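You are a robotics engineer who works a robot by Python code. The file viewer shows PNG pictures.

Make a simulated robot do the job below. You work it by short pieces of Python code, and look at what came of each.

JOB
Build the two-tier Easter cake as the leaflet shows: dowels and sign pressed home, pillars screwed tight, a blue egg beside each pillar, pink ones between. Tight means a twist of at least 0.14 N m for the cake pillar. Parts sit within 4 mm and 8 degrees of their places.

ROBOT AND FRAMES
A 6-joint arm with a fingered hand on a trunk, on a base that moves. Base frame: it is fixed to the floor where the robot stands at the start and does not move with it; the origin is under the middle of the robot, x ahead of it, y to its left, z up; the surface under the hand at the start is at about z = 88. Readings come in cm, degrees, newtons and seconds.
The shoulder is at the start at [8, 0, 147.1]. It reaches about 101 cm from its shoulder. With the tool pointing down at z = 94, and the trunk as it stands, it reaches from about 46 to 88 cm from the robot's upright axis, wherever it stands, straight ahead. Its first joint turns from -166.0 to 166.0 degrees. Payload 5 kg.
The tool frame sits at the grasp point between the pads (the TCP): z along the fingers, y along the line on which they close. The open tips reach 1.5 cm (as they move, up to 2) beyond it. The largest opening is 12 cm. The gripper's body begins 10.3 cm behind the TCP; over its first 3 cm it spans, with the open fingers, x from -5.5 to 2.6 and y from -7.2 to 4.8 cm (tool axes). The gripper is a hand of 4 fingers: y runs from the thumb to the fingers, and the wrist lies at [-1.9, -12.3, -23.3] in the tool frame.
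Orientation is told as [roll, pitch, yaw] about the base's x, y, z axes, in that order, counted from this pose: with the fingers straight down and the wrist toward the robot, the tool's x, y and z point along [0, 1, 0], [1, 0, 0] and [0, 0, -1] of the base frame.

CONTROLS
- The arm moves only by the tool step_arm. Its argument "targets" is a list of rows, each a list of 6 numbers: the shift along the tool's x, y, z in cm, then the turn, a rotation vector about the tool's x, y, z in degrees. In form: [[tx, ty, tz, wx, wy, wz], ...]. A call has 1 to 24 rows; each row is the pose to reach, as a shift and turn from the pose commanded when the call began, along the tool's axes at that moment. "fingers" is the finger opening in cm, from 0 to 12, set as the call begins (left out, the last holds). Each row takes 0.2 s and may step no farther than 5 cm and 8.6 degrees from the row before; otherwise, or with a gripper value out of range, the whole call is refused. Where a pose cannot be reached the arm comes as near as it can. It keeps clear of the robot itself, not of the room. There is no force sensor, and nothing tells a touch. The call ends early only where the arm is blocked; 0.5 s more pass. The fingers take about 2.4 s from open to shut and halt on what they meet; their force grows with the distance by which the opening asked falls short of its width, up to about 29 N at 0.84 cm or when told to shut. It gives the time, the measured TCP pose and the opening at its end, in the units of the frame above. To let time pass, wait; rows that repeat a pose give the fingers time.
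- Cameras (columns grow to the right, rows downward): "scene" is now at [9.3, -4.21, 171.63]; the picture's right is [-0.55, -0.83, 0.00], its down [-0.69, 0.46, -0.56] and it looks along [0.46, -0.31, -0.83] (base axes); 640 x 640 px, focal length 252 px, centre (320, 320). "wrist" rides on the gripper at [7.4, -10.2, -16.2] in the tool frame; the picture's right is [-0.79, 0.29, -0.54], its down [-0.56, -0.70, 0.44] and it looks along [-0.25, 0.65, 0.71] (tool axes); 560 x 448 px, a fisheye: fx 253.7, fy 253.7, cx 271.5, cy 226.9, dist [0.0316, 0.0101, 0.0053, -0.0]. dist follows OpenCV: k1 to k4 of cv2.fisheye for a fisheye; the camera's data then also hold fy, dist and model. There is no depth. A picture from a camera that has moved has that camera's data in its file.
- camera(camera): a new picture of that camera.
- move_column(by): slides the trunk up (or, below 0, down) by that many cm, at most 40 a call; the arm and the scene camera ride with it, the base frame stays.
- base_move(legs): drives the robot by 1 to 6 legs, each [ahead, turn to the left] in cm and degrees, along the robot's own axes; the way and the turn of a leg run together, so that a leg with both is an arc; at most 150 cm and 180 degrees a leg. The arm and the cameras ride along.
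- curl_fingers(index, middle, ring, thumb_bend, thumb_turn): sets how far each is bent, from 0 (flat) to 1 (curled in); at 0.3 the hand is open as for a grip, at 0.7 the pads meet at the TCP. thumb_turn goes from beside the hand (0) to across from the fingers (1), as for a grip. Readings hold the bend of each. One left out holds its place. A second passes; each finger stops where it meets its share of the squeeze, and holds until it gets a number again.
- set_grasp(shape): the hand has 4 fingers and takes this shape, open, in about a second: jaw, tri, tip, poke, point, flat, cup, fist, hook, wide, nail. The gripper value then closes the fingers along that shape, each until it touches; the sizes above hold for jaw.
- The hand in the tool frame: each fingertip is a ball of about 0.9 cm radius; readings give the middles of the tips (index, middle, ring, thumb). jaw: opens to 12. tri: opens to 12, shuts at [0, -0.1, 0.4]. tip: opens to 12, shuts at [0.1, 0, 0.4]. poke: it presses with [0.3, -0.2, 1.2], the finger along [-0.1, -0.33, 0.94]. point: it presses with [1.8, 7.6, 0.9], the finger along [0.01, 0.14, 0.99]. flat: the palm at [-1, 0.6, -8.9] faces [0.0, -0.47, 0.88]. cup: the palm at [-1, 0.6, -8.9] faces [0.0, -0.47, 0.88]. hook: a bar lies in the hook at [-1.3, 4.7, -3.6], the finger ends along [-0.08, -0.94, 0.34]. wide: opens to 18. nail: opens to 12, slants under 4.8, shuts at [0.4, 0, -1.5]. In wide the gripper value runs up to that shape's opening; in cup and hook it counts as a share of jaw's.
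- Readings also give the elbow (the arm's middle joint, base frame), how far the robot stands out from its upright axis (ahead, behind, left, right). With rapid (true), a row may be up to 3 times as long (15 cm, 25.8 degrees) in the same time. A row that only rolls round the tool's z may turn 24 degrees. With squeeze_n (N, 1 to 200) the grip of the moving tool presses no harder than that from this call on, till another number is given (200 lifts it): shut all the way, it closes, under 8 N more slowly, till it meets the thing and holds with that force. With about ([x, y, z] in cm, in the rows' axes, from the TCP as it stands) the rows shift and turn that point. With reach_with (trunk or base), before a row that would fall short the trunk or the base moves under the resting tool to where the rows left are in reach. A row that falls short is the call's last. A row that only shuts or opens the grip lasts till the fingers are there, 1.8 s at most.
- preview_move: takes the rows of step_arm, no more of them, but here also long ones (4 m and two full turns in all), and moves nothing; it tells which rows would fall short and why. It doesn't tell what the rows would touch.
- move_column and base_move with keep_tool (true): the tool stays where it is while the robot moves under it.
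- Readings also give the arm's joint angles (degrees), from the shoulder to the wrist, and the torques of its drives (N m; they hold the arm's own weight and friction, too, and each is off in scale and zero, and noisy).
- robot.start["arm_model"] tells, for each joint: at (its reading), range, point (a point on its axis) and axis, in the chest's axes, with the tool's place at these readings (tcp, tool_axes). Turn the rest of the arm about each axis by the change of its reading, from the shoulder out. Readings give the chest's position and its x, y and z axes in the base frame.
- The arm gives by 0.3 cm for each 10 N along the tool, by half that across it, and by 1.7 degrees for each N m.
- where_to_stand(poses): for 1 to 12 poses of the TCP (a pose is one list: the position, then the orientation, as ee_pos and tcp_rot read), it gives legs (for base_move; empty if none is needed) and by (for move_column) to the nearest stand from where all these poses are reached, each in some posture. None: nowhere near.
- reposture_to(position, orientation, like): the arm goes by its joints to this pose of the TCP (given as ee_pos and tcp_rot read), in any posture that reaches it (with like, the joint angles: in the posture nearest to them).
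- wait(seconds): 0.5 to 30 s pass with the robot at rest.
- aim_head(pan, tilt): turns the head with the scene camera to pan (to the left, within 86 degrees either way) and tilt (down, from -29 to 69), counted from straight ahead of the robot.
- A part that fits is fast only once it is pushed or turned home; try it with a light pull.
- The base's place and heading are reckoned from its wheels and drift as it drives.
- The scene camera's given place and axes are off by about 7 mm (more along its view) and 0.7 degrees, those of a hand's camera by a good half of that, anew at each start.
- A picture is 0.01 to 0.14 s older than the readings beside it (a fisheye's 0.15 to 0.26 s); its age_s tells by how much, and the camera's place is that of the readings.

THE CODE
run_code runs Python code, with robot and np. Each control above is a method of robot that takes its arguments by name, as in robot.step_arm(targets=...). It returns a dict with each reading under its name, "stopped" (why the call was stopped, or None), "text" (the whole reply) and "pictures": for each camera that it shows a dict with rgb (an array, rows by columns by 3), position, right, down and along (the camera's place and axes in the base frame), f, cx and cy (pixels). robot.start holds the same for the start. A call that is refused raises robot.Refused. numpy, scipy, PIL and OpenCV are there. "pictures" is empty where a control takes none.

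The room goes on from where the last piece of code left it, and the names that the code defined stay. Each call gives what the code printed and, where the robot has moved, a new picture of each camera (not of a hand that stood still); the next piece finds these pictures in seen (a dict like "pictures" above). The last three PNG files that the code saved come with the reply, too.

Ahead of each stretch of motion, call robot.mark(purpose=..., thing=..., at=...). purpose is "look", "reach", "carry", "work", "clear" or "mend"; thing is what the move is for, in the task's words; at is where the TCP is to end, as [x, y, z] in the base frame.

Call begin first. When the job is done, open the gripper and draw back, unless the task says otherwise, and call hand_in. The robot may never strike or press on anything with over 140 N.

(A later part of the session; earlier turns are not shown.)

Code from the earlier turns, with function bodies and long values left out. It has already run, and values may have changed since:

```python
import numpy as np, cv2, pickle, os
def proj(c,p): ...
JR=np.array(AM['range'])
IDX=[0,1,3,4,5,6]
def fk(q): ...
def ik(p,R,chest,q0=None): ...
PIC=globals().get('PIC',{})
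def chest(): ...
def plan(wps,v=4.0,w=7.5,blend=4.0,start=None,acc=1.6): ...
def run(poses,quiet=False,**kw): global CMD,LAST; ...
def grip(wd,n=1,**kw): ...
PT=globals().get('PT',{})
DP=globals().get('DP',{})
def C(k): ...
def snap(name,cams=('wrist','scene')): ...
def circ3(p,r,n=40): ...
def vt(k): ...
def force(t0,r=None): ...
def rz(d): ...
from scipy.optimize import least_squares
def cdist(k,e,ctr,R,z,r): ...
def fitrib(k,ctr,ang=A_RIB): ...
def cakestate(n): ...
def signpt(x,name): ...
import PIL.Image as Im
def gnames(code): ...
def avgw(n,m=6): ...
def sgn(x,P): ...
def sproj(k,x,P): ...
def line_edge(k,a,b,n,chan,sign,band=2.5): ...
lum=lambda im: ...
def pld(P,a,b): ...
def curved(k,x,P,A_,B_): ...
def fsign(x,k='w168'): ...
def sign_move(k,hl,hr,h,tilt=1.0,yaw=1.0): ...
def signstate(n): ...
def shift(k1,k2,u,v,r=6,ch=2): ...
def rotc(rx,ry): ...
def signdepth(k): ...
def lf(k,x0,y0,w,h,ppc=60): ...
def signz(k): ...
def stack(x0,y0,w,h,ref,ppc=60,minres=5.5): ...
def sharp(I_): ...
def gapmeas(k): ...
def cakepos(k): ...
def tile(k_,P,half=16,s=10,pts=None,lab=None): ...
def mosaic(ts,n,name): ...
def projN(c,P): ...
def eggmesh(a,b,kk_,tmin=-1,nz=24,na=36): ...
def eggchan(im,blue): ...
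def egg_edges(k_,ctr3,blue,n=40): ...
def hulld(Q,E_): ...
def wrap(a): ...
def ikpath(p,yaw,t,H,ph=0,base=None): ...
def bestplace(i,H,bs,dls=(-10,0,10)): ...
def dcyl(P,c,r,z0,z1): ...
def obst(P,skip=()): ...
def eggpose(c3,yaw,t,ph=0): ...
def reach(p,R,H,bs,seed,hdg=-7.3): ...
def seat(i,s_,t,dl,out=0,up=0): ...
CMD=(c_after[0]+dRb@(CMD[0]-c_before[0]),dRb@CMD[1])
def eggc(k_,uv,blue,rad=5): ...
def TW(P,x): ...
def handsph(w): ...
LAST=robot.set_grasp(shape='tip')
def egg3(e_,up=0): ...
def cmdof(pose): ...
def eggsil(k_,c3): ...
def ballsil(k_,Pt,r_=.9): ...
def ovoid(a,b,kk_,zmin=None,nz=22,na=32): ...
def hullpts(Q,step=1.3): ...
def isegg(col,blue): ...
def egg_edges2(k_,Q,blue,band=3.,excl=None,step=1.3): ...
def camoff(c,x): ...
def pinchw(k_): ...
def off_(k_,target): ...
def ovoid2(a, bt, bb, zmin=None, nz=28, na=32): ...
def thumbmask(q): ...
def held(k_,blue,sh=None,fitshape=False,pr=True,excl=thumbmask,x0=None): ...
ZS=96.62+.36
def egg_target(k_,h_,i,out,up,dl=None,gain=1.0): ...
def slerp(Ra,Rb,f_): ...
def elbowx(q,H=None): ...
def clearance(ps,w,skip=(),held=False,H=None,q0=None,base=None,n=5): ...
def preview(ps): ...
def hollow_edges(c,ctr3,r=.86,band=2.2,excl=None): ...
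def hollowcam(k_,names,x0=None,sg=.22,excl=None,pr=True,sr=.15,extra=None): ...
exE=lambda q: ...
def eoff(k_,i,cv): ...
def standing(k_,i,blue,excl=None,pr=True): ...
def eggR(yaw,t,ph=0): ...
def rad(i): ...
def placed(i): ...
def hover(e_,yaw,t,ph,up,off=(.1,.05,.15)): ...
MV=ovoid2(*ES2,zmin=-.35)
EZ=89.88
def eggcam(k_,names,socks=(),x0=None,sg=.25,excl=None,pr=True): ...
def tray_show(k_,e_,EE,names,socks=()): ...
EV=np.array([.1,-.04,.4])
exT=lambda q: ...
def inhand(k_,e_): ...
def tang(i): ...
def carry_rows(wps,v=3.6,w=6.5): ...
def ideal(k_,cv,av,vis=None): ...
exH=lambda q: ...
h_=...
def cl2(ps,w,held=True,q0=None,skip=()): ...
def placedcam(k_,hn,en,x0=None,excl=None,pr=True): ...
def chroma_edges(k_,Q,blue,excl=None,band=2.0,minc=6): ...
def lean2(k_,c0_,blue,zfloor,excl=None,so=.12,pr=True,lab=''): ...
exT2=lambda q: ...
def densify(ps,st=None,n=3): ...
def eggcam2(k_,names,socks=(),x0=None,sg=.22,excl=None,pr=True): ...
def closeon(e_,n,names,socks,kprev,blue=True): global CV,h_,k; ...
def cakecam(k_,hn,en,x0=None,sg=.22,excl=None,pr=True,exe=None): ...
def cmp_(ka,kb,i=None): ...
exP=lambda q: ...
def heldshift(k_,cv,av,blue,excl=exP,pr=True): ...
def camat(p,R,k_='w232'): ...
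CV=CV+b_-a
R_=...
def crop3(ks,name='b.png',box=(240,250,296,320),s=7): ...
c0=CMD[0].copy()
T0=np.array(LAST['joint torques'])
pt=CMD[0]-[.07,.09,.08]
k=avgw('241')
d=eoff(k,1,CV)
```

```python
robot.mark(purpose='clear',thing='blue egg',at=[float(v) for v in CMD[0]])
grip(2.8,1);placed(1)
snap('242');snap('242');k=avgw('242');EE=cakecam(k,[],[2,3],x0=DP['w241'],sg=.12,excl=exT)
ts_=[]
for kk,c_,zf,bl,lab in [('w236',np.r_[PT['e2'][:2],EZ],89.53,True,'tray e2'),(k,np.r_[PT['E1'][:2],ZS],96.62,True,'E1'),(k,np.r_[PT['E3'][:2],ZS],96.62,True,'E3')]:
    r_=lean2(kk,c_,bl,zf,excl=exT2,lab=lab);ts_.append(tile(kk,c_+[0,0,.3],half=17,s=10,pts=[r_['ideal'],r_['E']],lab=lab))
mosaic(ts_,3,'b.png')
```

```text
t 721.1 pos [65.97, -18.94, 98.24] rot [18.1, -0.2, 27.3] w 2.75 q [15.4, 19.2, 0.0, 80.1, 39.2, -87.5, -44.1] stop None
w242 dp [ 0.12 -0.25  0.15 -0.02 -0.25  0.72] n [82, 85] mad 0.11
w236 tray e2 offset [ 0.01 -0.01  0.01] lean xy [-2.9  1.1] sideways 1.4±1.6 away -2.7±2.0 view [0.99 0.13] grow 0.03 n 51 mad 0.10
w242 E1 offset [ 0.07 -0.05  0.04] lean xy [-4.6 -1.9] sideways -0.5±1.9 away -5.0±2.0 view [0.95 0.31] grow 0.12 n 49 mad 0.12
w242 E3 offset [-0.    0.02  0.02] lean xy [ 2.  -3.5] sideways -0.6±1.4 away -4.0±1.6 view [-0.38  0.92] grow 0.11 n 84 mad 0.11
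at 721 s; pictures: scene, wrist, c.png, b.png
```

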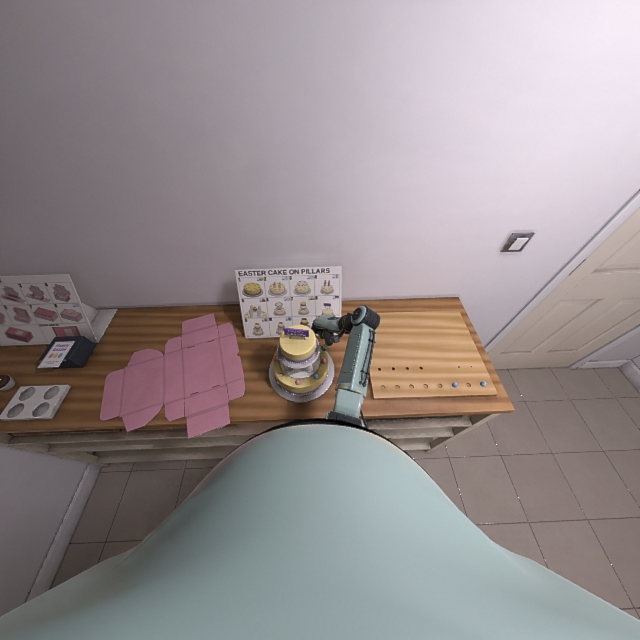

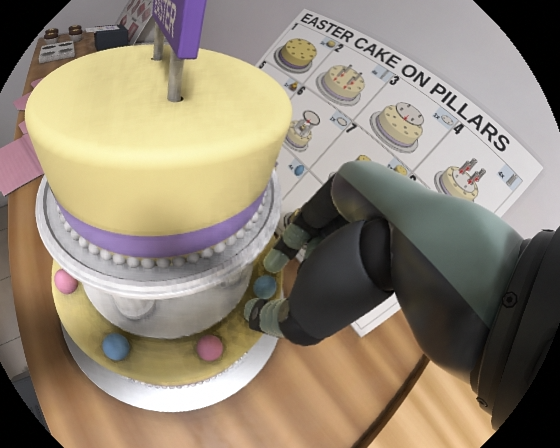

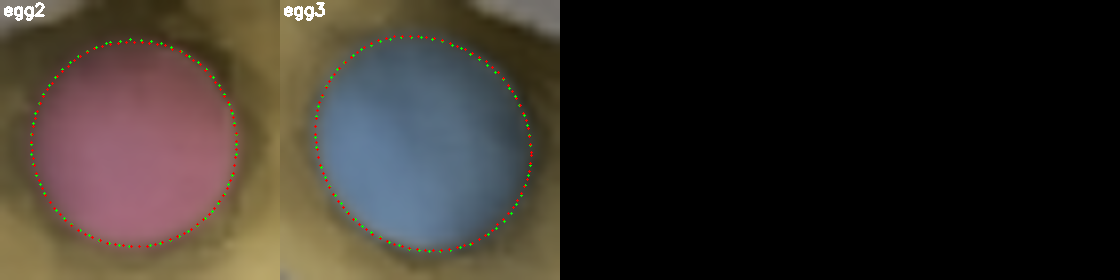

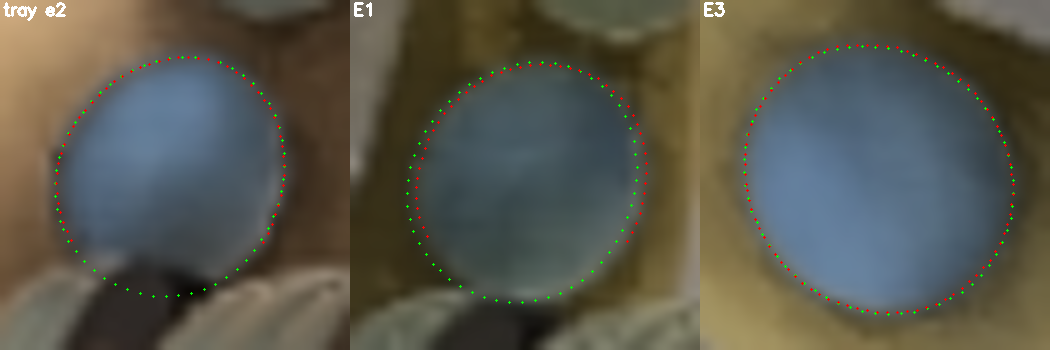

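```python
print(LAST['fingertips'],force(T0))
HG=1.2
for e_ in ('e5','e7'):
  for yaw in (-60,-45,-30,-15,0,15,27):
    print(e_,yaw,end=' ');clearance([hover(e_,yaw,-45,-4.5,5.5),hover(e_,yaw,-45,-4.5,0,off=(0,0,0))],2.9,skip=(e_,),q0=[55,40,0,40,0,-20,-30],n=3)
for i,t,dl in ((5,-45,-5),(5,-45,0),(5,-45,5),(7,-43,12),(7,-45,12),(7,-43,6),(7,-43,0)):
    print(i,t,dl,end=' ');clearance([seat(i,-1,t,dl,1.6,1.9),seat(i,-1,t,dl)],2.8,q0=[-10,30,0,50,0,-20,0],n=6)
```

```text
[[0.24, 1.61, 0.42], [-1.19, -0.38, -5.95], [-3.3, -0.78, -6.91], [0.1, -2.27, 0.34]] [-1.13 -1.4   2.58]
e5 -60 rows 2 margin 41 elbow 23.7 step 14 [ 35.  25.   0.  51. -62. -54.  30.] [('tray', (0.15, 1, 6)), ('e7', (7.26, 1, 0)), ('leaf', (17.24, 1, 28))]
e5 -45 rows 2 margin 54 elbow 19.3 step 12 [ 38.  17.   0.  64. -53. -41.  12.] [('tray', (0.15, 1, 6)), ('e7', (7.77, 1, 0)), ('leaf', (18.43, 1, 5))]
e5 -30 rows 2 margin 61 elbow 16.1 step 11 [ 44.  12.   0.  71. -33. -29. -16.] [('tray', (0.15, 1, 6)), ('e7', (8.37, 1, 0)), ('leaf', (18.76, 1, 3))]
e5 -15 rows 2 margin 62 elbow 14.3 step 11 [ 50.  10.   0.  74.   8. -25. -64.] [('tray', (0.15, 1, 6)), ('e7', (8.99, 1, 0)), ('leaf', (19.28, 1, 3))]
e5 0 rows 2 margin 62 elbow 13.8 step 11 [  57.   11.    0.   72.   42.  -34. -106.] [('tray', (0.15, 1, 6)), ('e7', (8.92, 1, 6)), ('leaf', (20.08, 1, 2))]
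e5 15 rows 2 margin 44 elbow 14.0 step 12 [  63.   15.    0.   66.   56.  -49. -128.] [('tray', (0.15, 1, 6)), ('e7', (8.32, 1, 6)), ('leaf', (20.49, 1, 0))]
e5 27 rows 2 margin 31 elbow 14.6 step 13 [  66.   21.    0.   58.   61.  -60. -141.] [('tray', (0.15, 1, 6)), ('e7', (7.86, 1, 6)), ('leaf', (20.7, 1, 0))]
e7 -60 rows 2 margin -99 elbow 28.1 step 28 [ 44.  46.   0.  12. -78. -39.  49.] [('tray', (0.15, 1, 6)), ('e5', (3.56, 1, 9)), ('leaf', (17.34, 1, 28))]
e7 -45 rows 2 margin 28 elbow 23.5 step 20 [ 47.  33.   0.  38. -61. -29.  19.] [('tray', (0.15, 1, 6)), ('e5', (3.46, 1, 9)), ('leaf', (18.53, 1, 5))]
e7 -30 rows 2 margin 38 elbow 20.3 step 15 [ 52.  27.   0.  48. -27. -18. -24.] [('tray', (0.15, 1, 6)), ('e5', (4.09, 1, 10)), ('leaf', (18.85, 1, 3))]
e7 -15 rows 2 margin 40 elbow 18.3 step 14 [ 58.  25.   0.  50.  30. -20. -89.] [('tray', (0.15, 1, 6)), ('e5', (5.16, 1, 10)), ('leaf', (19.37, 1, 3))]
e7 0 rows 2 margin 35 elbow 17.4 step 16 [  63.   28.    0.   45.   57.  -32. -126.] [('tray', (0.15, 1, 6)), ('e5', (4.61, 1, 5)), ('leaf', (20.17, 1, 2))]
e7 15 rows 2 margin 19 elbow 17.2 step 22 [  68.   37.    0.   29.   69.  -46. -149.] [('tray', (0.15, 1, 6)), ('e5', (4.0, 1, 5)), ('leaf', (20.59, 1, 0))]
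e7 27 rows 2 margin -99 elbow 17.8 step 24 [  69.   46.    0.   12.   72.  -52. -164.] [('tray', (0.15, 1, 6)), ('e5', (3.93, 1, 4)), ('leaf', (20.8, 1, 0))]
5 -45 -5 rows 2 margin 33 elbow 4.5 step 4 [-40. -12.   0. 111. -42. -61.  -5.] [('base', (0.29, 1, 0)), ('stud', (0.5, 1, 0)), ('pill', (1.19, 1, 20)), ('plate', (1.29, 1, 18)), ('top', (2.35, 1, 20)), ('P6', (2.75, 1, 0))]
5 -45 0 rows 2 margin 31 elbow 3.3 step 4 [-38. -14.   0. 112. -38. -56. -11.] [('base', (0.29, 1, 0)), ('stud', (0.69, 1, 0)), ('plate', (1.27, 1, 18)), ('pill', (1.28, 1, 20)), ('top', (2.41, 1, 20)), ('P6', (2.85, 1, 0))]
5 -45 5 rows 2 margin 30 elbow 2.2 step 4 [-35. -15.   0. 114. -33. -52. -19.] [('base', (0.29, 1, 0)), ('stud', (0.55, 1, 6)), ('plate', (1.26, 1, 18)), ('pill', (1.37, 1, 20)), ('top', (2.45, 1, 18)), ('P4', (2.85, 1, 6))]
7 -43 12 rows 2 margin 16 elbow 33.1 step 3 [-32.  41.   0.  38. -51. -99.  54.] [('base', (0.29, 1, 0)), ('stud', (0.32, 1, 6)), ('plate', (1.12, 1, 18)), ('pill', (1.34, 1, 20)), ('top', (2.28, 1, 18)), ('P6', (2.73, 1, 7))]
7 -45 12 rows 2 margin 17 elbow 34.2 step 4 [-32.  44.   0.  32. -51. -98.  55.] [('base', (0.29, 1, 0)), ('stud', (0.32, 1, 6)), ('plate', (1.25, 1, 18)), ('pill', (1.49, 1, 20)), ('top', (2.44, 1, 18)), ('P6', (2.75, 1, 7))]
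7 -43 6 rows 2 margin 5 elbow 36.1 step 9 [-31.  48.   0.  24. -48. -98.  62.] [('base', (0.29, 1, 0)), ('stud', (0.54, 1, 6)), ('plate', (1.14, 1, 18)), ('pill', (1.23, 1, 20)), ('top', (2.31, 1, 18)), ('P6', (2.84, 1, 6))]
7 -43 0 rows 2 margin -99 elbow 38.6 step 2 [-30.  54.   0.  12. -45. -96.  70.] [('base', (0.29, 1, 0)), ('stud', (0.72, 1, 0)), ('pill', (1.12, 1, 20)), ('plate', (1.16, 1, 18)), ('top', (2.31, 1, 20)), ('P0', (2.84, 1, 0))]
at 721 s; pictures: none, as the robot has not moved
```

```python
snap('243');print(LAST['fingertips'],LAST['gripper_width'])
def fromto(p_,R_c,wps,v=3.6,w=6.5):
    up=[(p_+[0,0,z],R_c) for z in(.4,1.2)]
    ps=plan([(p_+[0,0,4.2],R_c)]+wps,v=v,w=w,blend=2.2,acc=1.3,start=up[-1]);return up+ps
def summ(b): return {n_:round(float(v),1) for n_,v in sorted(b.items(),key=lambda t:t[1])[:7] if n_ not in('tray',)}
pe5,Re5=seat(5,-1,-45,-3,1.6,1.9);pe7,Re7=seat(7,-1,-43,12,1.6,1.9)
for yw in (-35,-45,-55):
  for xx in (43,44.5,46):
    for zz in (101,104):
      p_,R_c=hover('e5',yw+5,-45,-4.5,0)
      wps=[(np.array([xx,-38,zz+0.]),eggR(yw,-45,-2)),(np.array([xx+1,-14,zz+0.]),eggR(yw,-45,-2)),(np.array([50.5,-3,zz*.5+50.7]),eggR(-8,-45,-2)),(pe5,Re5)]
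      ps=fromto(p_,R_c,wps);mg,ex,b,q=cl2(ps[4:],1.5,q0=[44,12,0,71,-33,-29,-16],skip=('e5',))
      print(yw,xx,zz,len(ps),'mg %.0f ex %.1f'%(mg,ex),summ(b))
```

```text
[[0.24, 1.61, 0.42], [-1.19, -0.38, -5.95], [-3.3, -0.78, -6.91], [0.1, -2.27, 0.34]] 2.75
-35 43 101 30 mg 4 ex 2.5 {'plate': 1.0, 'base': 1.2, 'stud': 2.2, 'pill': 2.4, 'top': 2.4, 'P4': 3.2}
-35 43 104 30 mg 2 ex 2.9 {'base': 1.2, 'plate': 1.3, 'stud': 2.2, 'pill': 2.4, 'top': 2.4, 'P4': 4.6, 'P6': 4.8}
-35 44.5 101 30 mg 5 ex 4.0 {'plate': -0.3, 'top': 1.2, 'base': 1.2, 'pill': 2.0, 'stud': 2.2, 'P4': 2.7}
-35 44.5 104 30 mg 3 ex 4.3 {'plate': 0.8, 'top': 1.1, 'base': 1.2, 'stud': 2.2, 'pill': 2.4, 'sign': 3.7, 'P4': 4.5}
-35 46 101 30 mg 6 ex 4.3 {'plate': -1.3, 'top': -0.2, 'pill': 0.6, 'base': 1.2, 'stud': 2.2, 'P4': 2.2, 'sign': 3.7}
-35 46 104 30 mg 3 ex 4.3 {'top': -0.3, 'plate': -0.2, 'base': 1.2, 'stud': 2.2, 'pill': 2.3, 'sign': 2.5, 'P4': 4.2}
-45 43 101 32 mg -99 ex 4.3 {'plate': 0.3, 'base': 1.2, 'top': 1.8, 'stud': 2.2, 'pill': 2.4, 'P4': 3.1}
-45 43 104 32 mg -99 ex 4.3 {'plate': 1.1, 'base': 1.2, 'top': 1.8, 'stud': 2.2, 'pill': 2.4, 'sign': 4.3, 'P4': 4.5}
-45 44.5 101 32 mg -99 ex 4.3 {'plate': -0.9, 'top': 0.5, 'base': 1.2, 'pill': 1.7, 'stud': 2.2, 'P4': 2.8, 'sign': 4.2}
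-45 44.5 104 32 mg -99 ex 4.3 {'plate': 0.4, 'top': 0.5, 'base': 1.2, 'stud': 2.2, 'pill': 2.4, 'sign': 3.2, 'P4': 4.3}
-45 46 101 32 mg -99 ex 4.3 {'plate': -1.3, 'top': -0.7, 'pill': 0.4, 'base': 1.2, 'stud': 2.2, 'P4': 2.3, 'sign': 2.8}
-45 46 104 32 mg -99 ex 4.3 {'top': -0.7, 'plate': -0.5, 'base': 1.2, 'pill': 2.0, 'sign': 2.1, 'stud': 2.2, 'P4': 4.1}
-55 43 101 33 mg -99 ex 4.3 {'plate': -0.2, 'top': 0.7, 'base': 1.2, 'pill': 2.0, 'stud': 2.2, 'sign': 3.0, 'P4': 3.1}
-55 43 104 34 mg -99 ex 4.3 {'plate': 0.8, 'top': 0.8, 'base': 1.2, 'stud': 2.2, 'pill': 2.4, 'sign': 2.8, 'P4': 4.6}
-55 44.5 101 33 mg -99 ex 4.3 {'plate': -1.3, 'top': -0.8, 'pill': 0.7, 'base': 1.2, 'sign': 1.5, 'stud': 2.2, 'P4': 2.7}
-55 44.5 104 34 mg -99 ex 4.3 {'top': -0.7, 'plate': 0.2, 'base': 1.2, 'sign': 1.3, 'stud': 2.2, 'pill': 2.3, 'P4': 4.3}
-55 46 101 33 mg -99 ex 4.3 {'top': -2.3, 'plate': -1.7, 'pill': -0.4, 'sign': 0.0, 'base': 1.2, 'stud': 2.2, 'P4': 2.3}
-55 46 104 34 mg -99 ex 4.3 {'top': -2.2, 'plate': -0.6, 'sign': -0.2, 'base': 1.2, 'pill': 1.7, 'stud': 2.2, 'P4': 4.1}
at 721 s; pictures: none, as the robot has not moved
```

```python
import time
def evalpath(p_,R_c,wps,q0,skip,w=1.5,held_=True,first=4):
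    ps=fromto(p_,R_c,wps);c0=chest();q=np.array(q0,float);S=handsph(w);mg=99;ex=99;best={};trav=0;stp=0
    L=ps[first:]
    for j,(p,R) in enumerate(L):
        q2,e,pts=ik(p,R,c0,q)
        if j: trav+=np.abs(q2-q).max();stp=max(stp,np.abs(q2-q).max())
        q=q2;mg=min(mg,min(np.minimum(q-JR[:,0],JR[:,1]-q)[IDX].min(),q[3]-10)-40*e);ex=min(ex,fk(q)[2][3][0])
        if np.linalg.norm(p-L[-1][0])<2.5: continue
        P=p+S[:,:3]@R.T;r=S[:,3];P=np.r_[P,np.linspace(pts[3],pts[5],8),[p+R@EV-[0,0,.9]]];r=np.r_[r,[5.5]*8,.97]
        for n_,d_ in obst(P,skip).items(): best[n_]=min(best.get(n_,99),(d_-r).min())
    return ps,mg,ex,best,trav,stp
p_,R_c=hover('e5',0,-45,-4.5,0)
t_=time.time()
wps=[(np.array([60,-30,120.]),eggR(25,-15)),(np.array([65,-9,122.8]),eggR(0,-27)),(pe5+rad(5)*5+[0,0,14],eggR(10,-40)),(pe5+rad(5)*1.5+[0,0,1.5],Re5),(pe5,Re5)]
ps,mg,ex,b,trav,stp=evalpath(p_,R_c,wps,[57,11,0,72,42,-34,-106],('e5',));print(len(ps),mg,ex,summ(b),trav,stp,time.time()-t_)
```

```text
34 6.887471564403818 4.283162425783951 {'sign': 1.5, 'plate': 3.0, 'base': 4.0, 'top': 4.3, 'pill': 4.4, 'stud': 5.0} 179.00401179367213 9.635914864743246 0.6192002296447754
at 721 s; pictures: none, as the robot has not moved
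```

```python
rng=np.random.default_rng(1)
def mk(x,pe_,Re_,i): return [(np.array(v[:3]),eggR(v[3],v[4],-2)) for v in x[1:].reshape(-1,5)]+[(pe_+rad(i)*1.2+[0,0,1.0],Re_),(pe_,Re_)]
Q0={'e5':lambda y:np.array([np.interp(y,[-60,-30,-15,0,15],v) for v in ([35,44,50,57,63],[25,12,10,11,15],[0]*5,[51,71,74,72,66],[-62,-33,8,42,56],[-54,-29,-25,-34,-49],[30,-16,-64,-106,-128])]),
    'e7':lambda y:np.array([np.interp(y,[-45,-30,-15,0],v) for v in ([47,52,58,63],[33,27,25,28],[0]*4,[38,48,50,45],[-61,-27,30,57],[-29,-18,-20,-32],[19,-24,-89,-126])])}
def cost(x,e_,i,pe_,Re_,t=-45,pr=False):
    p_,R_c=hover(e_,x[0],t,-4.5,0)
    ps,mg,ex,b,trav,stp=evalpath(p_,R_c,mk(x,pe_,Re_,i),Q0[e_](x[0]),(e_,))
    L=sum(np.linalg.norm(a[0]-b_[0]) for a,b_ in zip(ps[:-1],ps[1:]))
    pen=sum(max(0,(2.8 if n_ in('sign','top','leaf') else 2.2)-v) for n_,v in b.items() if n_!='tray')*8+max(0,8-mg)*1.5+max(0,3.6-ex)*5+max(0,stp-13)*.5
    if pr: print(x.round(1),len(ps),'L %.0f mg %.0f ex %.1f trav %.0f stp %.0f'%(L,mg,ex,trav,stp),summ(b))
    return L/5+len(ps)*.3+trav*.04+pen
def search(x,args,secs,sig=1.):
    t_=time.time();c=cost(x,*args);sc=np.r_[5,np.tile([1.5,2,1.5,6,5],(len(x)-1)//5)]
    while time.time()-t_<secs:
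        y=x+sig*sc*rng.normal(size=len(x))*(rng.random(len(x))<.35);y[0]=np.clip(y[0],-45,10)
        cy=cost(y,*args)
        if cy<c: x,c=y,cy
    print('cost %.1f'%c);cost(x,*args,pr=True);return x
A5=('e5',5,pe5,Re5)
XT=np.array([0, 58,-30,119,20,-20, 63,-9,123,5,-28, 55,-1,113,15,-40.])
XF=np.array([-30, 45,-40,104,-35,-40, 43.5,-14,104,-30,-42, 49,-3,103,-5,-45.])
XF=search(XF,A5,50);XT=search(XT,A5,50)
```

```text
cost 29.9
[-30.6  42.5 -39.8  99.7 -51.6 -41.8  44.5 -14.2 104.  -31.7 -34.4  49.   -1.2 102.5   0.2 -36.1] 30 L 78 mg 8 ex 3.9 trav 134 stp 7 {'plate': 2.3, 'top': 2.9, 'base': 3.5, 'pill': 3.9, 'stud': 4.9, 'sign': 5.0}
cost 36.8
[  8.5  60.9 -30.8 118.3  17.4  -8.7  61.4  -4.5 125.   25.8 -33.8  52.9  -1.7 108.7  22.3 -35.7] 33 L 103 mg 9 ex 4.3 trav 156 stp 8 {'plate': 2.5, 'sign': 3.0, 'top': 3.5, 'pill': 3.9, 'base': 4.1, 'stud': 4.9}
at 721 s; pictures: none, as the robot has not moved
```

```python
XF=search(XF,A5,40,.6)
A7=('e7',7,pe7,Re7,-43)
X7=np.array([-35, 42.5,-40,100,-48,-42, 44.3,-13,104,-32,-34, 50,1,103,-30,-38, 63,3,102,-42,-43.])
X7=search(X7,A7,70,.8)
```

```text
cost 29.6
[-30.6  42.5 -39.4  99.2 -51.6 -49.6  44.5 -14.7 104.  -31.7 -34.4  49.   -1.9 102.5   0.2 -32.8] 30 L 77 mg 9 ex 4.3 trav 130 stp 8 {'plate': 2.2, 'top': 2.8, 'base': 3.3, 'pill': 3.5, 'stud': 4.8, 'P3': 4.8}
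cost 43.7
[-32.   45.  -39.9 100.7 -49.6 -40.8  44.8 -14.5 103.1 -25.9 -38.5  49.7   2.6 101.5 -16.5 -32.9  65.    1.6 101.2 -29.8 -41.3] 35 L 109 mg 8 ex 3.9 trav 193 stp 13 {'plate': 1.8, 'base': 2.6, 'top': 2.8, 'P6': 3.0, 'e5': 3.5, 'pill': 3.7, 'stud': 3.9}
at 721 s; pictures: none, as the robot has not moved
```

```python
p0,Rc=CMD[0].copy(),CMD[1].copy();yaw=-30
wps=[(p0+[0,0,2.3]+rad(1)*.9,Rc),(p0+[-1.5,-8,3.0],Rc),(np.array([55,-47,100.]),eggR(0,-10,-2)),hover('e5',yaw,-45,-4.5,5.5),hover('e5',yaw,-45,-4.5,1.5)]
ps=plan(wps,v=3.8,w=7,blend=1.9)
q=clearance(densify(ps),2.9,n=10);preview(ps)
mg,ex,b,q=cl2(densify(ps),2.9,held=False)
if mg>5 and ex>3 and min(b['sign'],b['top'],b['plate'],b['P2'],b['P0'],b['leaf'])>1.5 and b['P1']>.8:
    robot.mark(purpose='reach',thing='blue egg',at=[float(v) for v in ps[-1][0]])
    run(ps+[ps[-1]]*3)
    snap('244');snap('244');k=avgw('244')
    for n_ in ['e%d'%i for i in range(8)]: print(n_,proj(C(k),PT[n_]))
```

```text
rows 52 margin 21 elbow 15.0 step 4 [ 43.  11.   0.  74. -30. -32. -19.] [('P1', (0.89, 0, 0)), ('e5', (1.1, 51, 6)), ('base', (1.28, 0, 0)), ('stud', (1.44, 0, 6)), ('tray', (1.8, 51, 6)), ('plate', (2.15, 0, 9)), ('pill', (2.33, 0, 6)), ('P2', (3.15, 0, 6)), ('P0', (3.59, 0, 0)), ('top', (3.6, 0, 9))]
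preview: every row is in reach
fingertips at the last pose, as now bent (base frame): [[46.1, -67.9, 92.4], [45.6, -63.6, 97.8], [44.7, -64.1, 99.8], [42.6, -65.9, 92.2]]
t 725.5 pos [44.8, -66.75, 92.58] rot [-44.6, -4.8, -29.7] w 2.78 q [43.1, 11.3, 0.0, 74.1, -30.0, -31.4, -19.2] stop None
e0 [-268.87 -144.38]
e1 [-71.33  50.97]
e2 [ 77.13 174.26]
e3 [165.9 237.1]
e4 [214.92 268.43]
e5 [243.11 285.49]
e6 [261.02 295.98]
e7 [273.3  302.89]
at 726 s; pictures: scene, wrist
```

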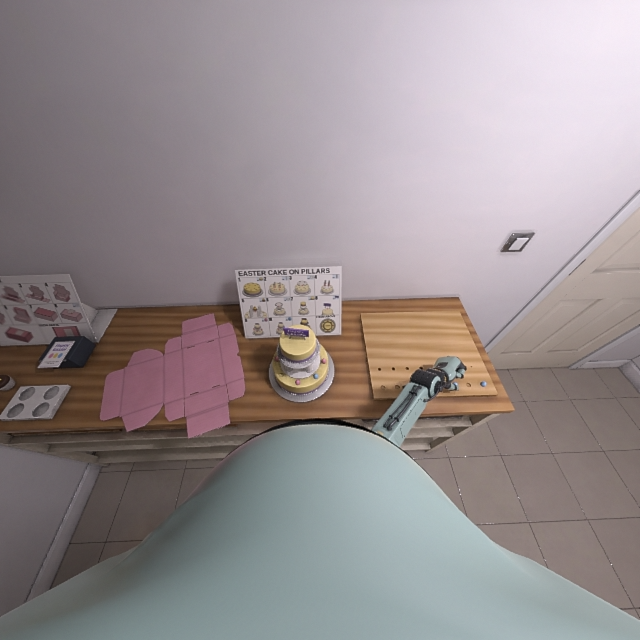

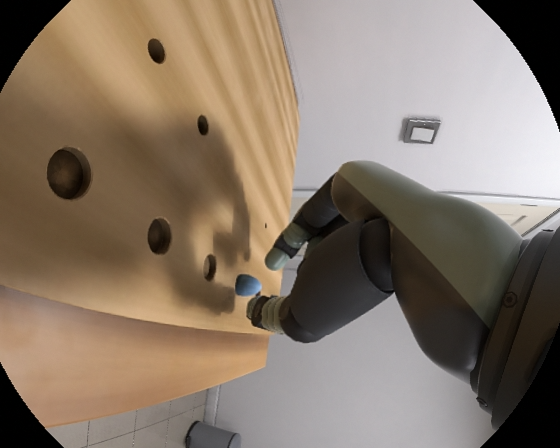

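```python
DP.pop(k,None);c=C(k)
obs={'e2':(69,173),'e3':(159.5,236),'e4':(210,267.5)}
s=least_squares(lambda x:np.r_[np.concatenate([proj(camoff(c,x),np.r_[PT[n_][:2],89.53])-o for n_,o in obs.items()]),x[:3]/.25,x[3:]/.15],np.zeros(6));print(s.x,s.fun.round(1))
names=['e5'];socks=['e2','e3','e4']
exS=lambda q:(247<q[0]<330 and 294.5<q[1]<340) or np.hypot(q[0]-275,q[1]-259)<11
EE=eggcam2(k,names,socks,x0=s.x,excl=exS);d=off_(k,egg3('e5'))
mosaic([tile(k,np.r_[PT[n_][:2],90.2 if n_ in names else 89.53],half=30,s=7,pts=[hullpts(projN(C(k),MV+np.r_[PT[n_][:2],EZ]) if n_ in names else projN(C(k),circ3(np.r_[PT[n_][:2],89.53],.89,48)))[0],E_],lab=n_) for n_,E_ in zip(list(names)+list(socks),EE)],2,'b.png')
```

```text
[-0.01 -0.14 -0.22  0.02  0.   -0.  ] [ 0.2  0.2 -0.2 -0.2 -0.2  0.  -0.1 -0.6 -0.9  0.1  0.  -0. ]
w244 dp [-0.02 -0.11 -0.28 -0.21 -0.05 -0.11  0.87 -0.07] n [73, 151, 95, 64] mad 0.30 sd [0.02 0.01 0.02]
pinch-target [0.47 0.26 1.36] along pinch 0.29 across 0.46 tips [0.08, 2.23, 0.5] [-0.08, -2.36, 0.33]
at 726 s; pictures: b.png
```

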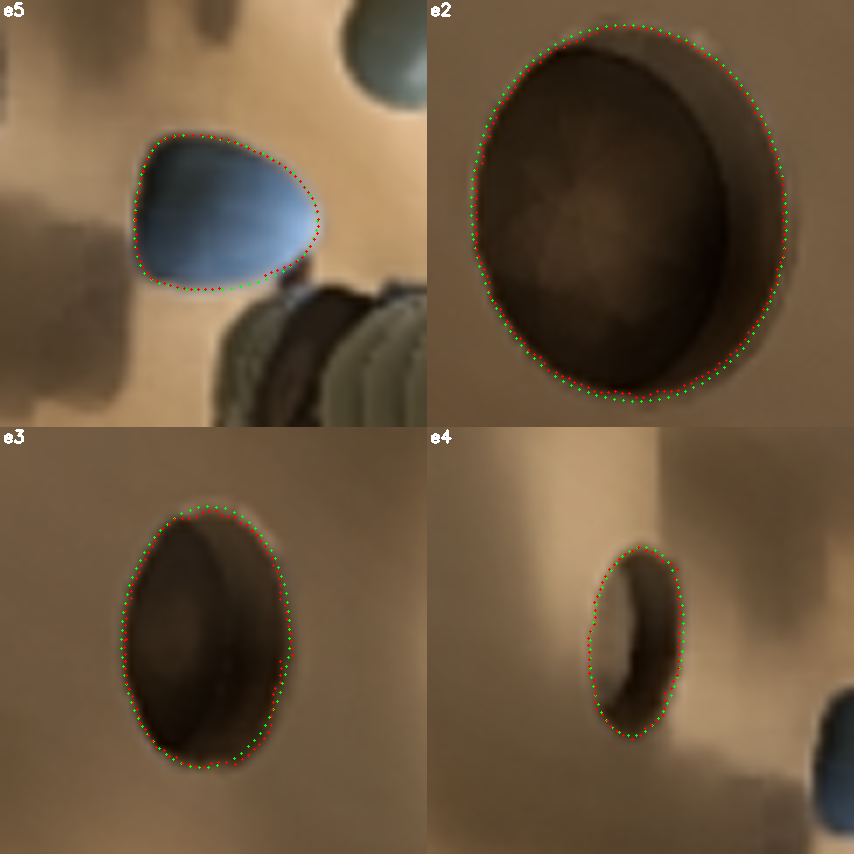

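```python
pt=CMD[0]-d+[0,0,.06];R_=CMD[1].copy();T0=np.array(LAST['joint torques'])
robot.mark(purpose='reach',thing='blue egg',at=[float(v) for v in pt])
run([(CMD[0]-d*[.9,.9,.45],R_),(pt,R_),(pt,R_),(pt,R_)])
print(force(T0))
snap('245');snap('245');k=avgw('245');EE=eggcam2(k,names,socks,x0=DP['w244'],excl=exS);d=off_(k,egg3('e5'))
def tray_show2(k,names,socks,EE):
    mosaic([tile(k,np.r_[PT[n_][:2],90.2 if n_ in names else 89.53],half=30,s=7,pts=[hullpts(projN(C(k),MV+np.r_[PT[n_][:2],EZ]) if n_ in names else projN(C(k),circ3(np.r_[PT[n_][:2],89.53],.89,48)))[0],E_],lab=n_) for n_,E_ in zip(list(names)+list(socks),EE)],2,'b.png')
tray_show2(k,names,socks,EE)
```

```text
t 726.4 pos [44.32, -67.08, 91.32] rot [-44.6, -4.8, -29.7] w 2.78 q [43.8, 11.7, 0.0, 71.6, -31.0, -29.1, -18.2] stop None
[ 1.36 -4.89 -3.94]
w245 dp [ 0.01 -0.12 -0.18 -0.2  -0.01 -0.16  0.87 -0.13] n [81, 163, 98, 65] mad 0.35 sd [0.02 0.   0.02]
pinch-target [-0.02 -0.06  0.14] along pinch 0.01 across -0.07 tips [0.08, 2.23, 0.5] [-0.1, -2.4, 0.25]
at 726 s; pictures: scene, wrist, b.png
```

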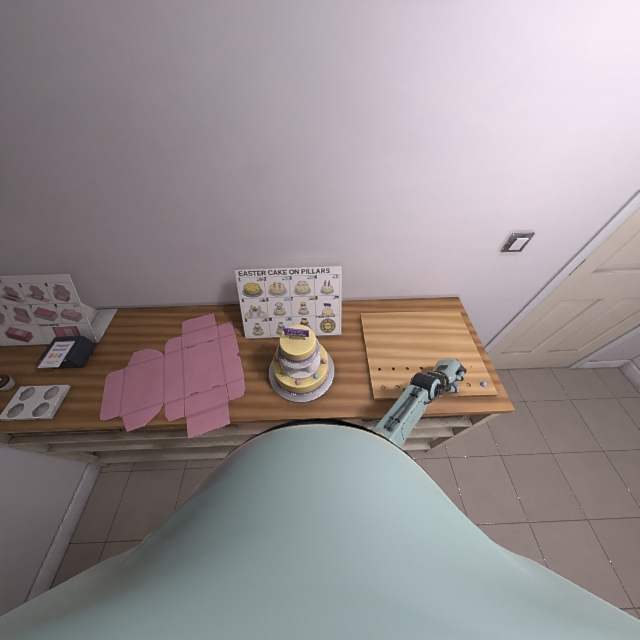

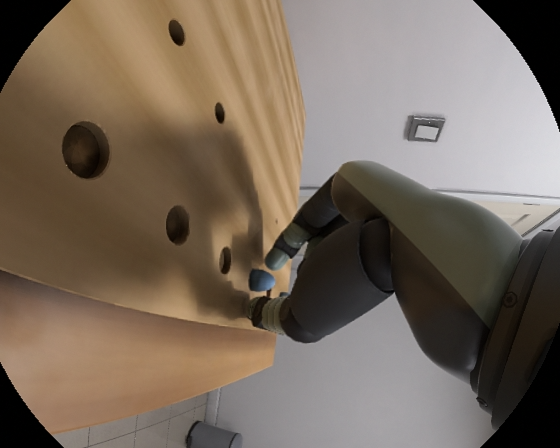

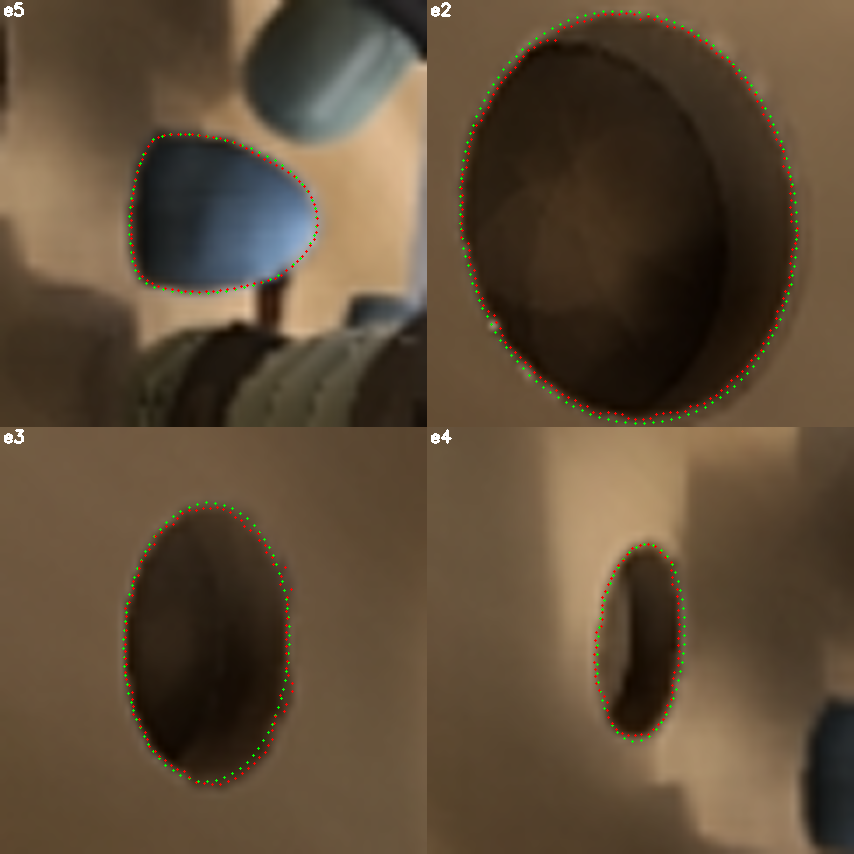

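```python
yh=vt(k)[1][:,1]*[1,1,0];yh/=np.linalg.norm(yh);xh=np.array([-yh[1],yh[0],0]);T0=np.array(LAST['joint torques'])
pt=CMD[0]+xh*.04-[0,0,.12]
run([(pt,R_),(pt,R_),(pt,R_)])
snap('246');snap('246');k=avgw('246');EE=eggcam2(k,names,socks,x0=DP['w245'],excl=exS);d=off_(k,egg3('e5'));print(force(T0))
if abs(d@xh)<.12 and abs(d@yh)<.15 and d[2]<.12:
    grip(0,2,squeeze_n=5)
    snap('247');snap('247');k=avgw('247');eggcam2(k,[],socks,x0=DP['w246'],excl=exS);off_(k,egg3('e5'))
    h_=inhand(k,'e5');CV=h_['cv'];print(CV,force(T0))
    hh=held(k,True)
    mosaic([tile('w246',h_['c']+[0,0,.3],half=20,s=11,pts=[hullpts(projN(C('w246'),MV+h_['c']))[0]],lab='open'),tile(k,h_['c']+[0,0,.3],half=20,s=11,pts=[hullpts(projN(C(k),MV+h_['c']))[0],hh['E']],lab='shut')],2,'b.png')
```

```text
t 727.5 pos [44.32, -66.99, 91.36] rot [-44.8, -4.7, -29.7] w 2.68 q [43.8, 11.7, 0.0, 71.6, -30.8, -29.1, -18.4] stop None
w246 dp [-0.11 -0.16 -0.16 -0.04 -0.01 -0.09  0.87 -0.13] n [81, 162, 98, 65] mad 0.33 sd [0.02 0.   0.02]
pinch-target [-0.1  -0.05  0.14] along pinch -0.06 across -0.10 tips [0.08, 2.23, 0.5] [0.1, -2.36, 0.47]
[-0.18  2.39  4.13]
at 727 s; pictures: scene, wrist
```

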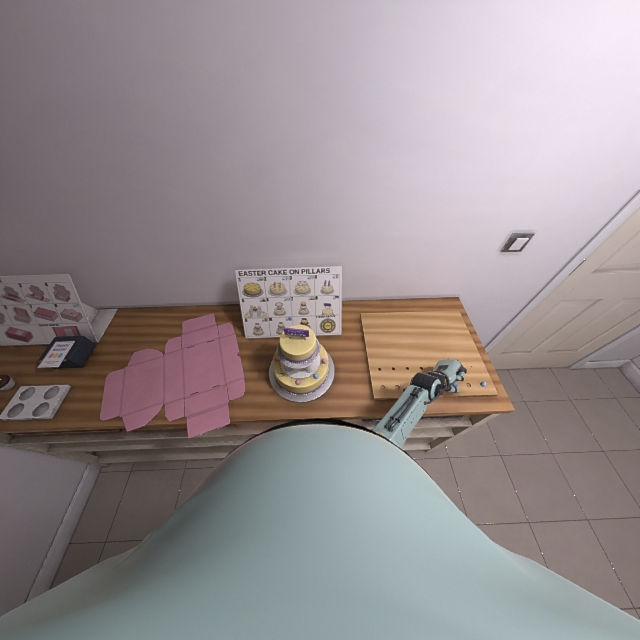

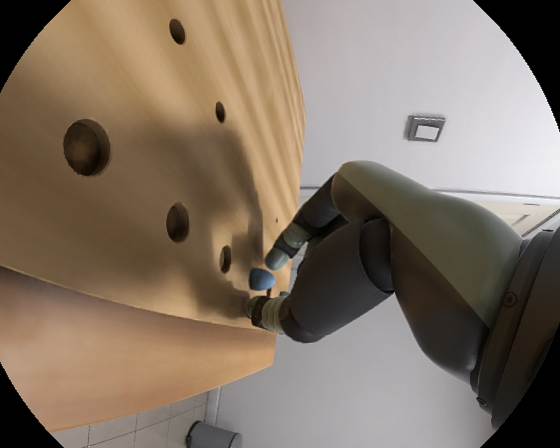

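```python
pt=CMD[0]+xh*.04+yh*.03-[0,0,.1]
run([(pt,R_),(pt,R_),(pt,R_)])
snap('247');snap('247');k=avgw('247');EE=eggcam2(k,names,socks,x0=DP['w246'],excl=exS);d=off_(k,egg3('e5'));print(force(T0))
crop3(['w245','w246','w247'],box=(230,255,300,335),s=6)
```

```text
t 728.1 pos [44.26, -67.2, 91.36] rot [-44.8, -4.7, -29.7] w 2.84 q [43.7, 11.8, 0.0, 71.3, -31.3, -29.0, -17.9] stop None
w247 dp [-0.04 -0.03 -0.23 -0.1  -0.05 -0.11  0.87 -0.12] n [81, 164, 98, 65] mad 0.31 sd [0.02 0.   0.02]
pinch-target [-0.   -0.04  0.1 ] along pinch 0.02 across -0.04 tips [0.08, 2.23, 0.5] [-0.14, -2.4, 0.29]
[-2.86  4.56  9.12]
at 728 s; pictures: scene, wrist, b.png
```

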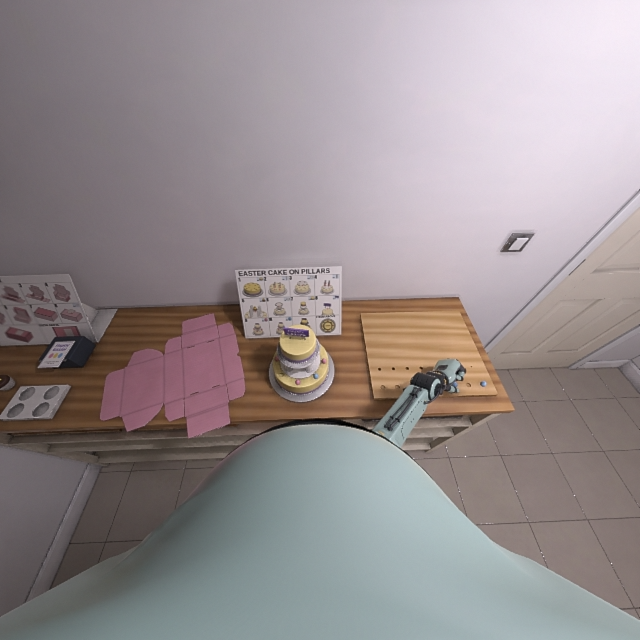

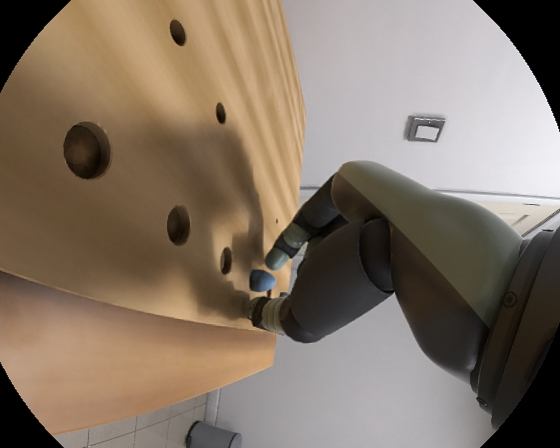

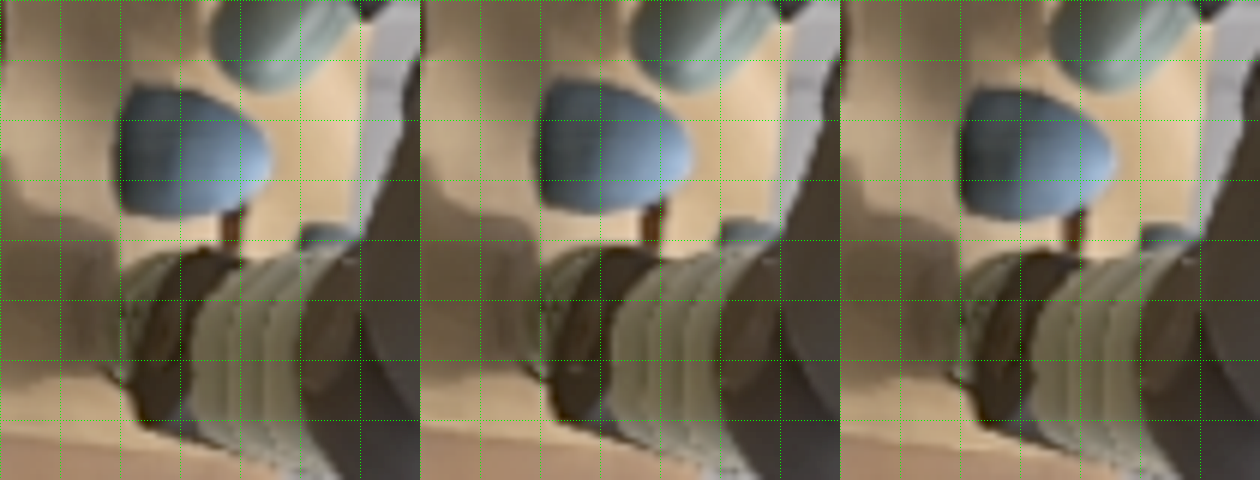

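```python
pt=CMD[0]+[0,0,.2]
run([(pt,R_),(pt,R_)])
snap('248');snap('248');k=avgw('248');EE=eggcam2(k,names,socks,x0=DP['w247'],excl=exS);d=off_(k,egg3('e5'));print(force(T0))
if abs(d@xh)<.13 and abs(d@yh)<.15 and d[2]<.22:
    grip(0,2,squeeze_n=5)
    snap('249');snap('249');k=avgw('249');eggcam2(k,[],socks,x0=DP['w248'],excl=exS);off_(k,egg3('e5'))
    h_=inhand(k,'e5');CV=h_['cv'];print(CV,force(T0))
    hh=held(k,True)
    mosaic([tile('w248',h_['c']+[0,0,.3],half=20,s=11,pts=[hullpts(projN(C('w248'),MV+h_['c']))[0]],lab='open'),tile(k,h_['c']+[0,0,.3],half=20,s=11,pts=[hullpts(projN(C(k),MV+h_['c']))[0],hh['E']],lab='shut')],2,'b.png')
```

```text
t 729.0 pos [44.31, -67.26, 91.32] rot [-44.8, -4.7, -29.6] w 3.0 q [43.8, 11.8, 0.0, 71.5, -30.9, -29.0, -18.5] stop None
w248 dp [-0.07 -0.11 -0.2  -0.12 -0.02 -0.15  0.87 -0.14] n [81, 163, 99, 65] mad 0.33 sd [0.02 0.   0.02]
pinch-target [-0.05 -0.13  0.18] along pinch 0.02 across -0.14 tips [0.08, 2.23, 0.5] [-0.03, -2.52, 0.26]
[-0.97 -0.19  3.77]
at 729 s; pictures: scene, wrist
```

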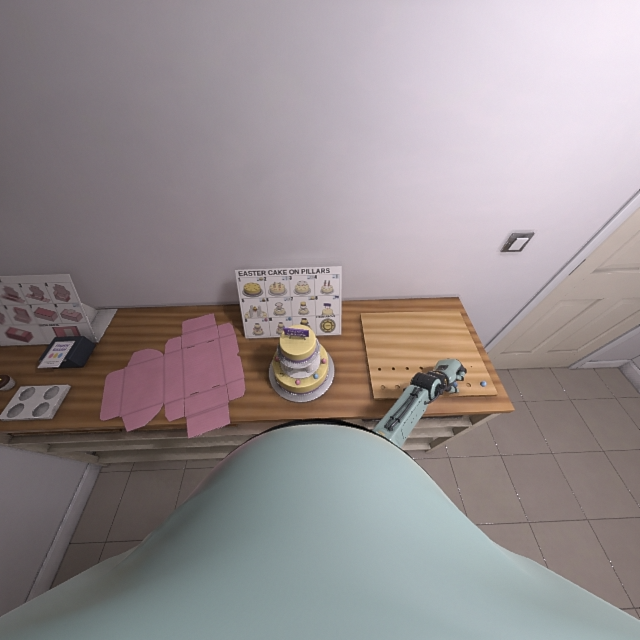

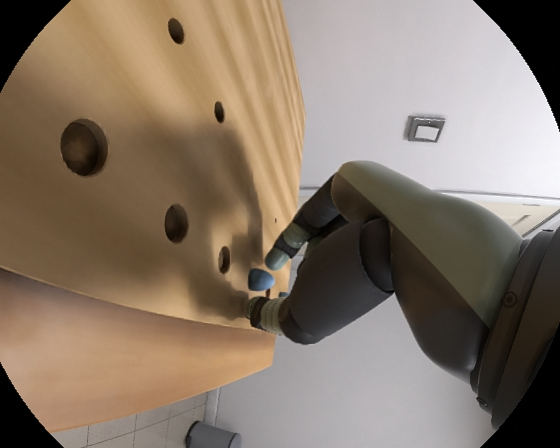

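```python
pt=CMD[0]+xh*.1
run([(pt,R_),(pt,R_)])
snap('249');snap('249');k=avgw('249');EE=eggcam2(k,names,socks,x0=DP['w248'],excl=exS);d=off_(k,egg3('e5'));print(force(T0))
if abs(d@xh)<.13 and abs(d@yh)<.17 and d[2]<.22:
    grip(0,2,squeeze_n=5)
    snap('250');snap('250');k=avgw('250');eggcam2(k,[],socks,x0=DP['w249'],excl=exS);off_(k,egg3('e5'))
    h_=inhand(k,'e5');CV=h_['cv'];print(CV,force(T0))
    hh=held(k,True)
    mosaic([tile('w249',h_['c']+[0,0,.3],half=20,s=11,pts=[hullpts(projN(C('w249'),MV+h_['c']))[0]],lab='open'),tile(k,h_['c']+[0,0,.3],half=20,s=11,pts=[hullpts(projN(C(k),MV+h_['c']))[0],hh['E']],lab='shut')],2,'b.png')
```

```text
t 729.5 pos [44.4, -67.17, 91.5] rot [-44.8, -4.7, -29.6] w 2.74 q [43.8, 11.7, 0.0, 71.8, -30.9, -29.3, -18.5] stop None
w249 dp [-0.04 -0.04 -0.25 -0.12  0.04 -0.11  0.87 -0.15] n [81, 162, 98, 65] mad 0.32 sd [0.02 0.   0.02]
pinch-target [-0.06 -0.09  0.24] along pinch -0.01 across -0.11 tips [0.08, 2.23, 0.5] [0.13, -2.46, 0.45]
[-1.14  0.3   3.82]
at 730 s; pictures: scene, wrist
```

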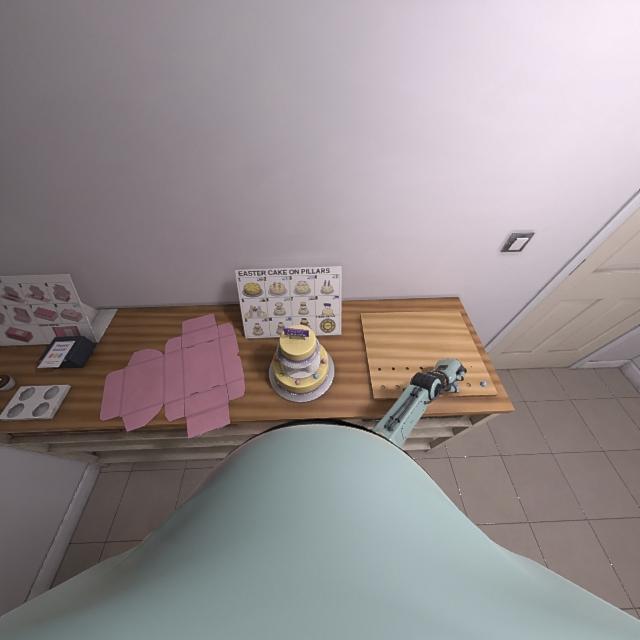

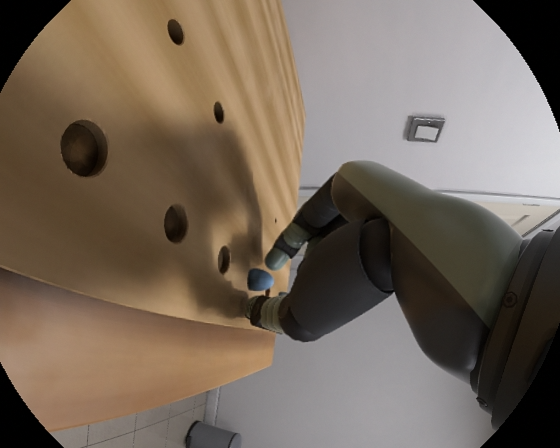

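```python
pc=CMD[0]+CMD[1]@EV;R_=eggR(-30,-45,-2.5)
pt=pc+xh*.07-[0,0,.16]-R_@EV
run([(pt,R_),(pt,R_),(pt,R_)])
snap('250');snap('250');k=avgw('250')
DP.pop(k,None)
for n_ in socks: print(n_,proj(camoff(C(k),DP['w249']),np.r_[PT[n_][:2],89.53]))
EE=eggcam2(k,names,socks,x0=DP['w249'],excl=exS);d=off_(k,egg3('e5'));print(force(T0))
if abs(d@xh)<.13 and abs(d@yh)<.17 and d[2]<.2:
    grip(0,2,squeeze_n=5)
    snap('251');snap('251');k=avgw('251');eggcam2(k,[],socks,x0=DP['w250'],excl=exS);off_(k,egg3('e5'))
    h_=inhand(k,'e5');CV=h_['cv'];print(CV,force(T0))
    hh=held(k,True)
    mosaic([tile('w250',h_['c']+[0,0,.3],half=20,s=11,pts=[hullpts(projN(C('w250'),MV+h_['c']))[0]],lab='open'),tile(k,h_['c']+[0,0,.3],half=20,s=11,pts=[hullpts(projN(C(k),MV+h_['c']))[0],hh['E']],lab='shut')],2,'b.png')
```

```text
t 730.2 pos [44.45, -67.1, 91.32] rot [-44.9, -3.0, -29.5] w 2.74 q [43.3, 12.3, 0.0, 71.3, -30.9, -30.9, -19.3] stop None
e2 [ 88.57 152.12]
e3 [177.62 224.92]
e4 [225.14 260.69]
w250 dp [-0.01 -0.15 -0.29 -0.16 -0.02 -0.17  0.87 -0.14] n [81, 162, 98, 65] mad 0.35 sd [0.02 0.   0.02]
pinch-target [ 0.05 -0.01  0.16] along pinch 0.05 across 0.02 tips [0.08, 2.23, 0.5] [0.05, -2.32, 0.45]
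[-3.02  6.61  9.65]
t 731.9 pos [44.43, -67.0, 91.27] rot [-44.8, -3.0, -29.6] w 0.91 q [43.4, 12.2, 0.0, 71.2, -31.0, -30.7, -19.1] stop None
w251 dp [-0.02 -0.08 -0.29 -0.15 -0.02  0.05  0.87  0.  ] n [162, 98, 64] mad 0.30 sd [0.02 0.01 0.03]
pinch-target [0.07 0.06 0.01] along pinch 0.03 across 0.09 tips [0.23, 1.44, 0.58] [-0.04, -1.54, 0.44]
[ 0.67 -0.3   1.06] [-0.    0.68  1.57]
w251 egg in pinch: across -0.02 along 0.20 up -0.77 | lean across 0.3 along -12.8  n 28 mad 0.53 sd [0.09 0.06 0.03 3.87 3.81]
at 732 s; pictures: scene, wrist, b.png
```

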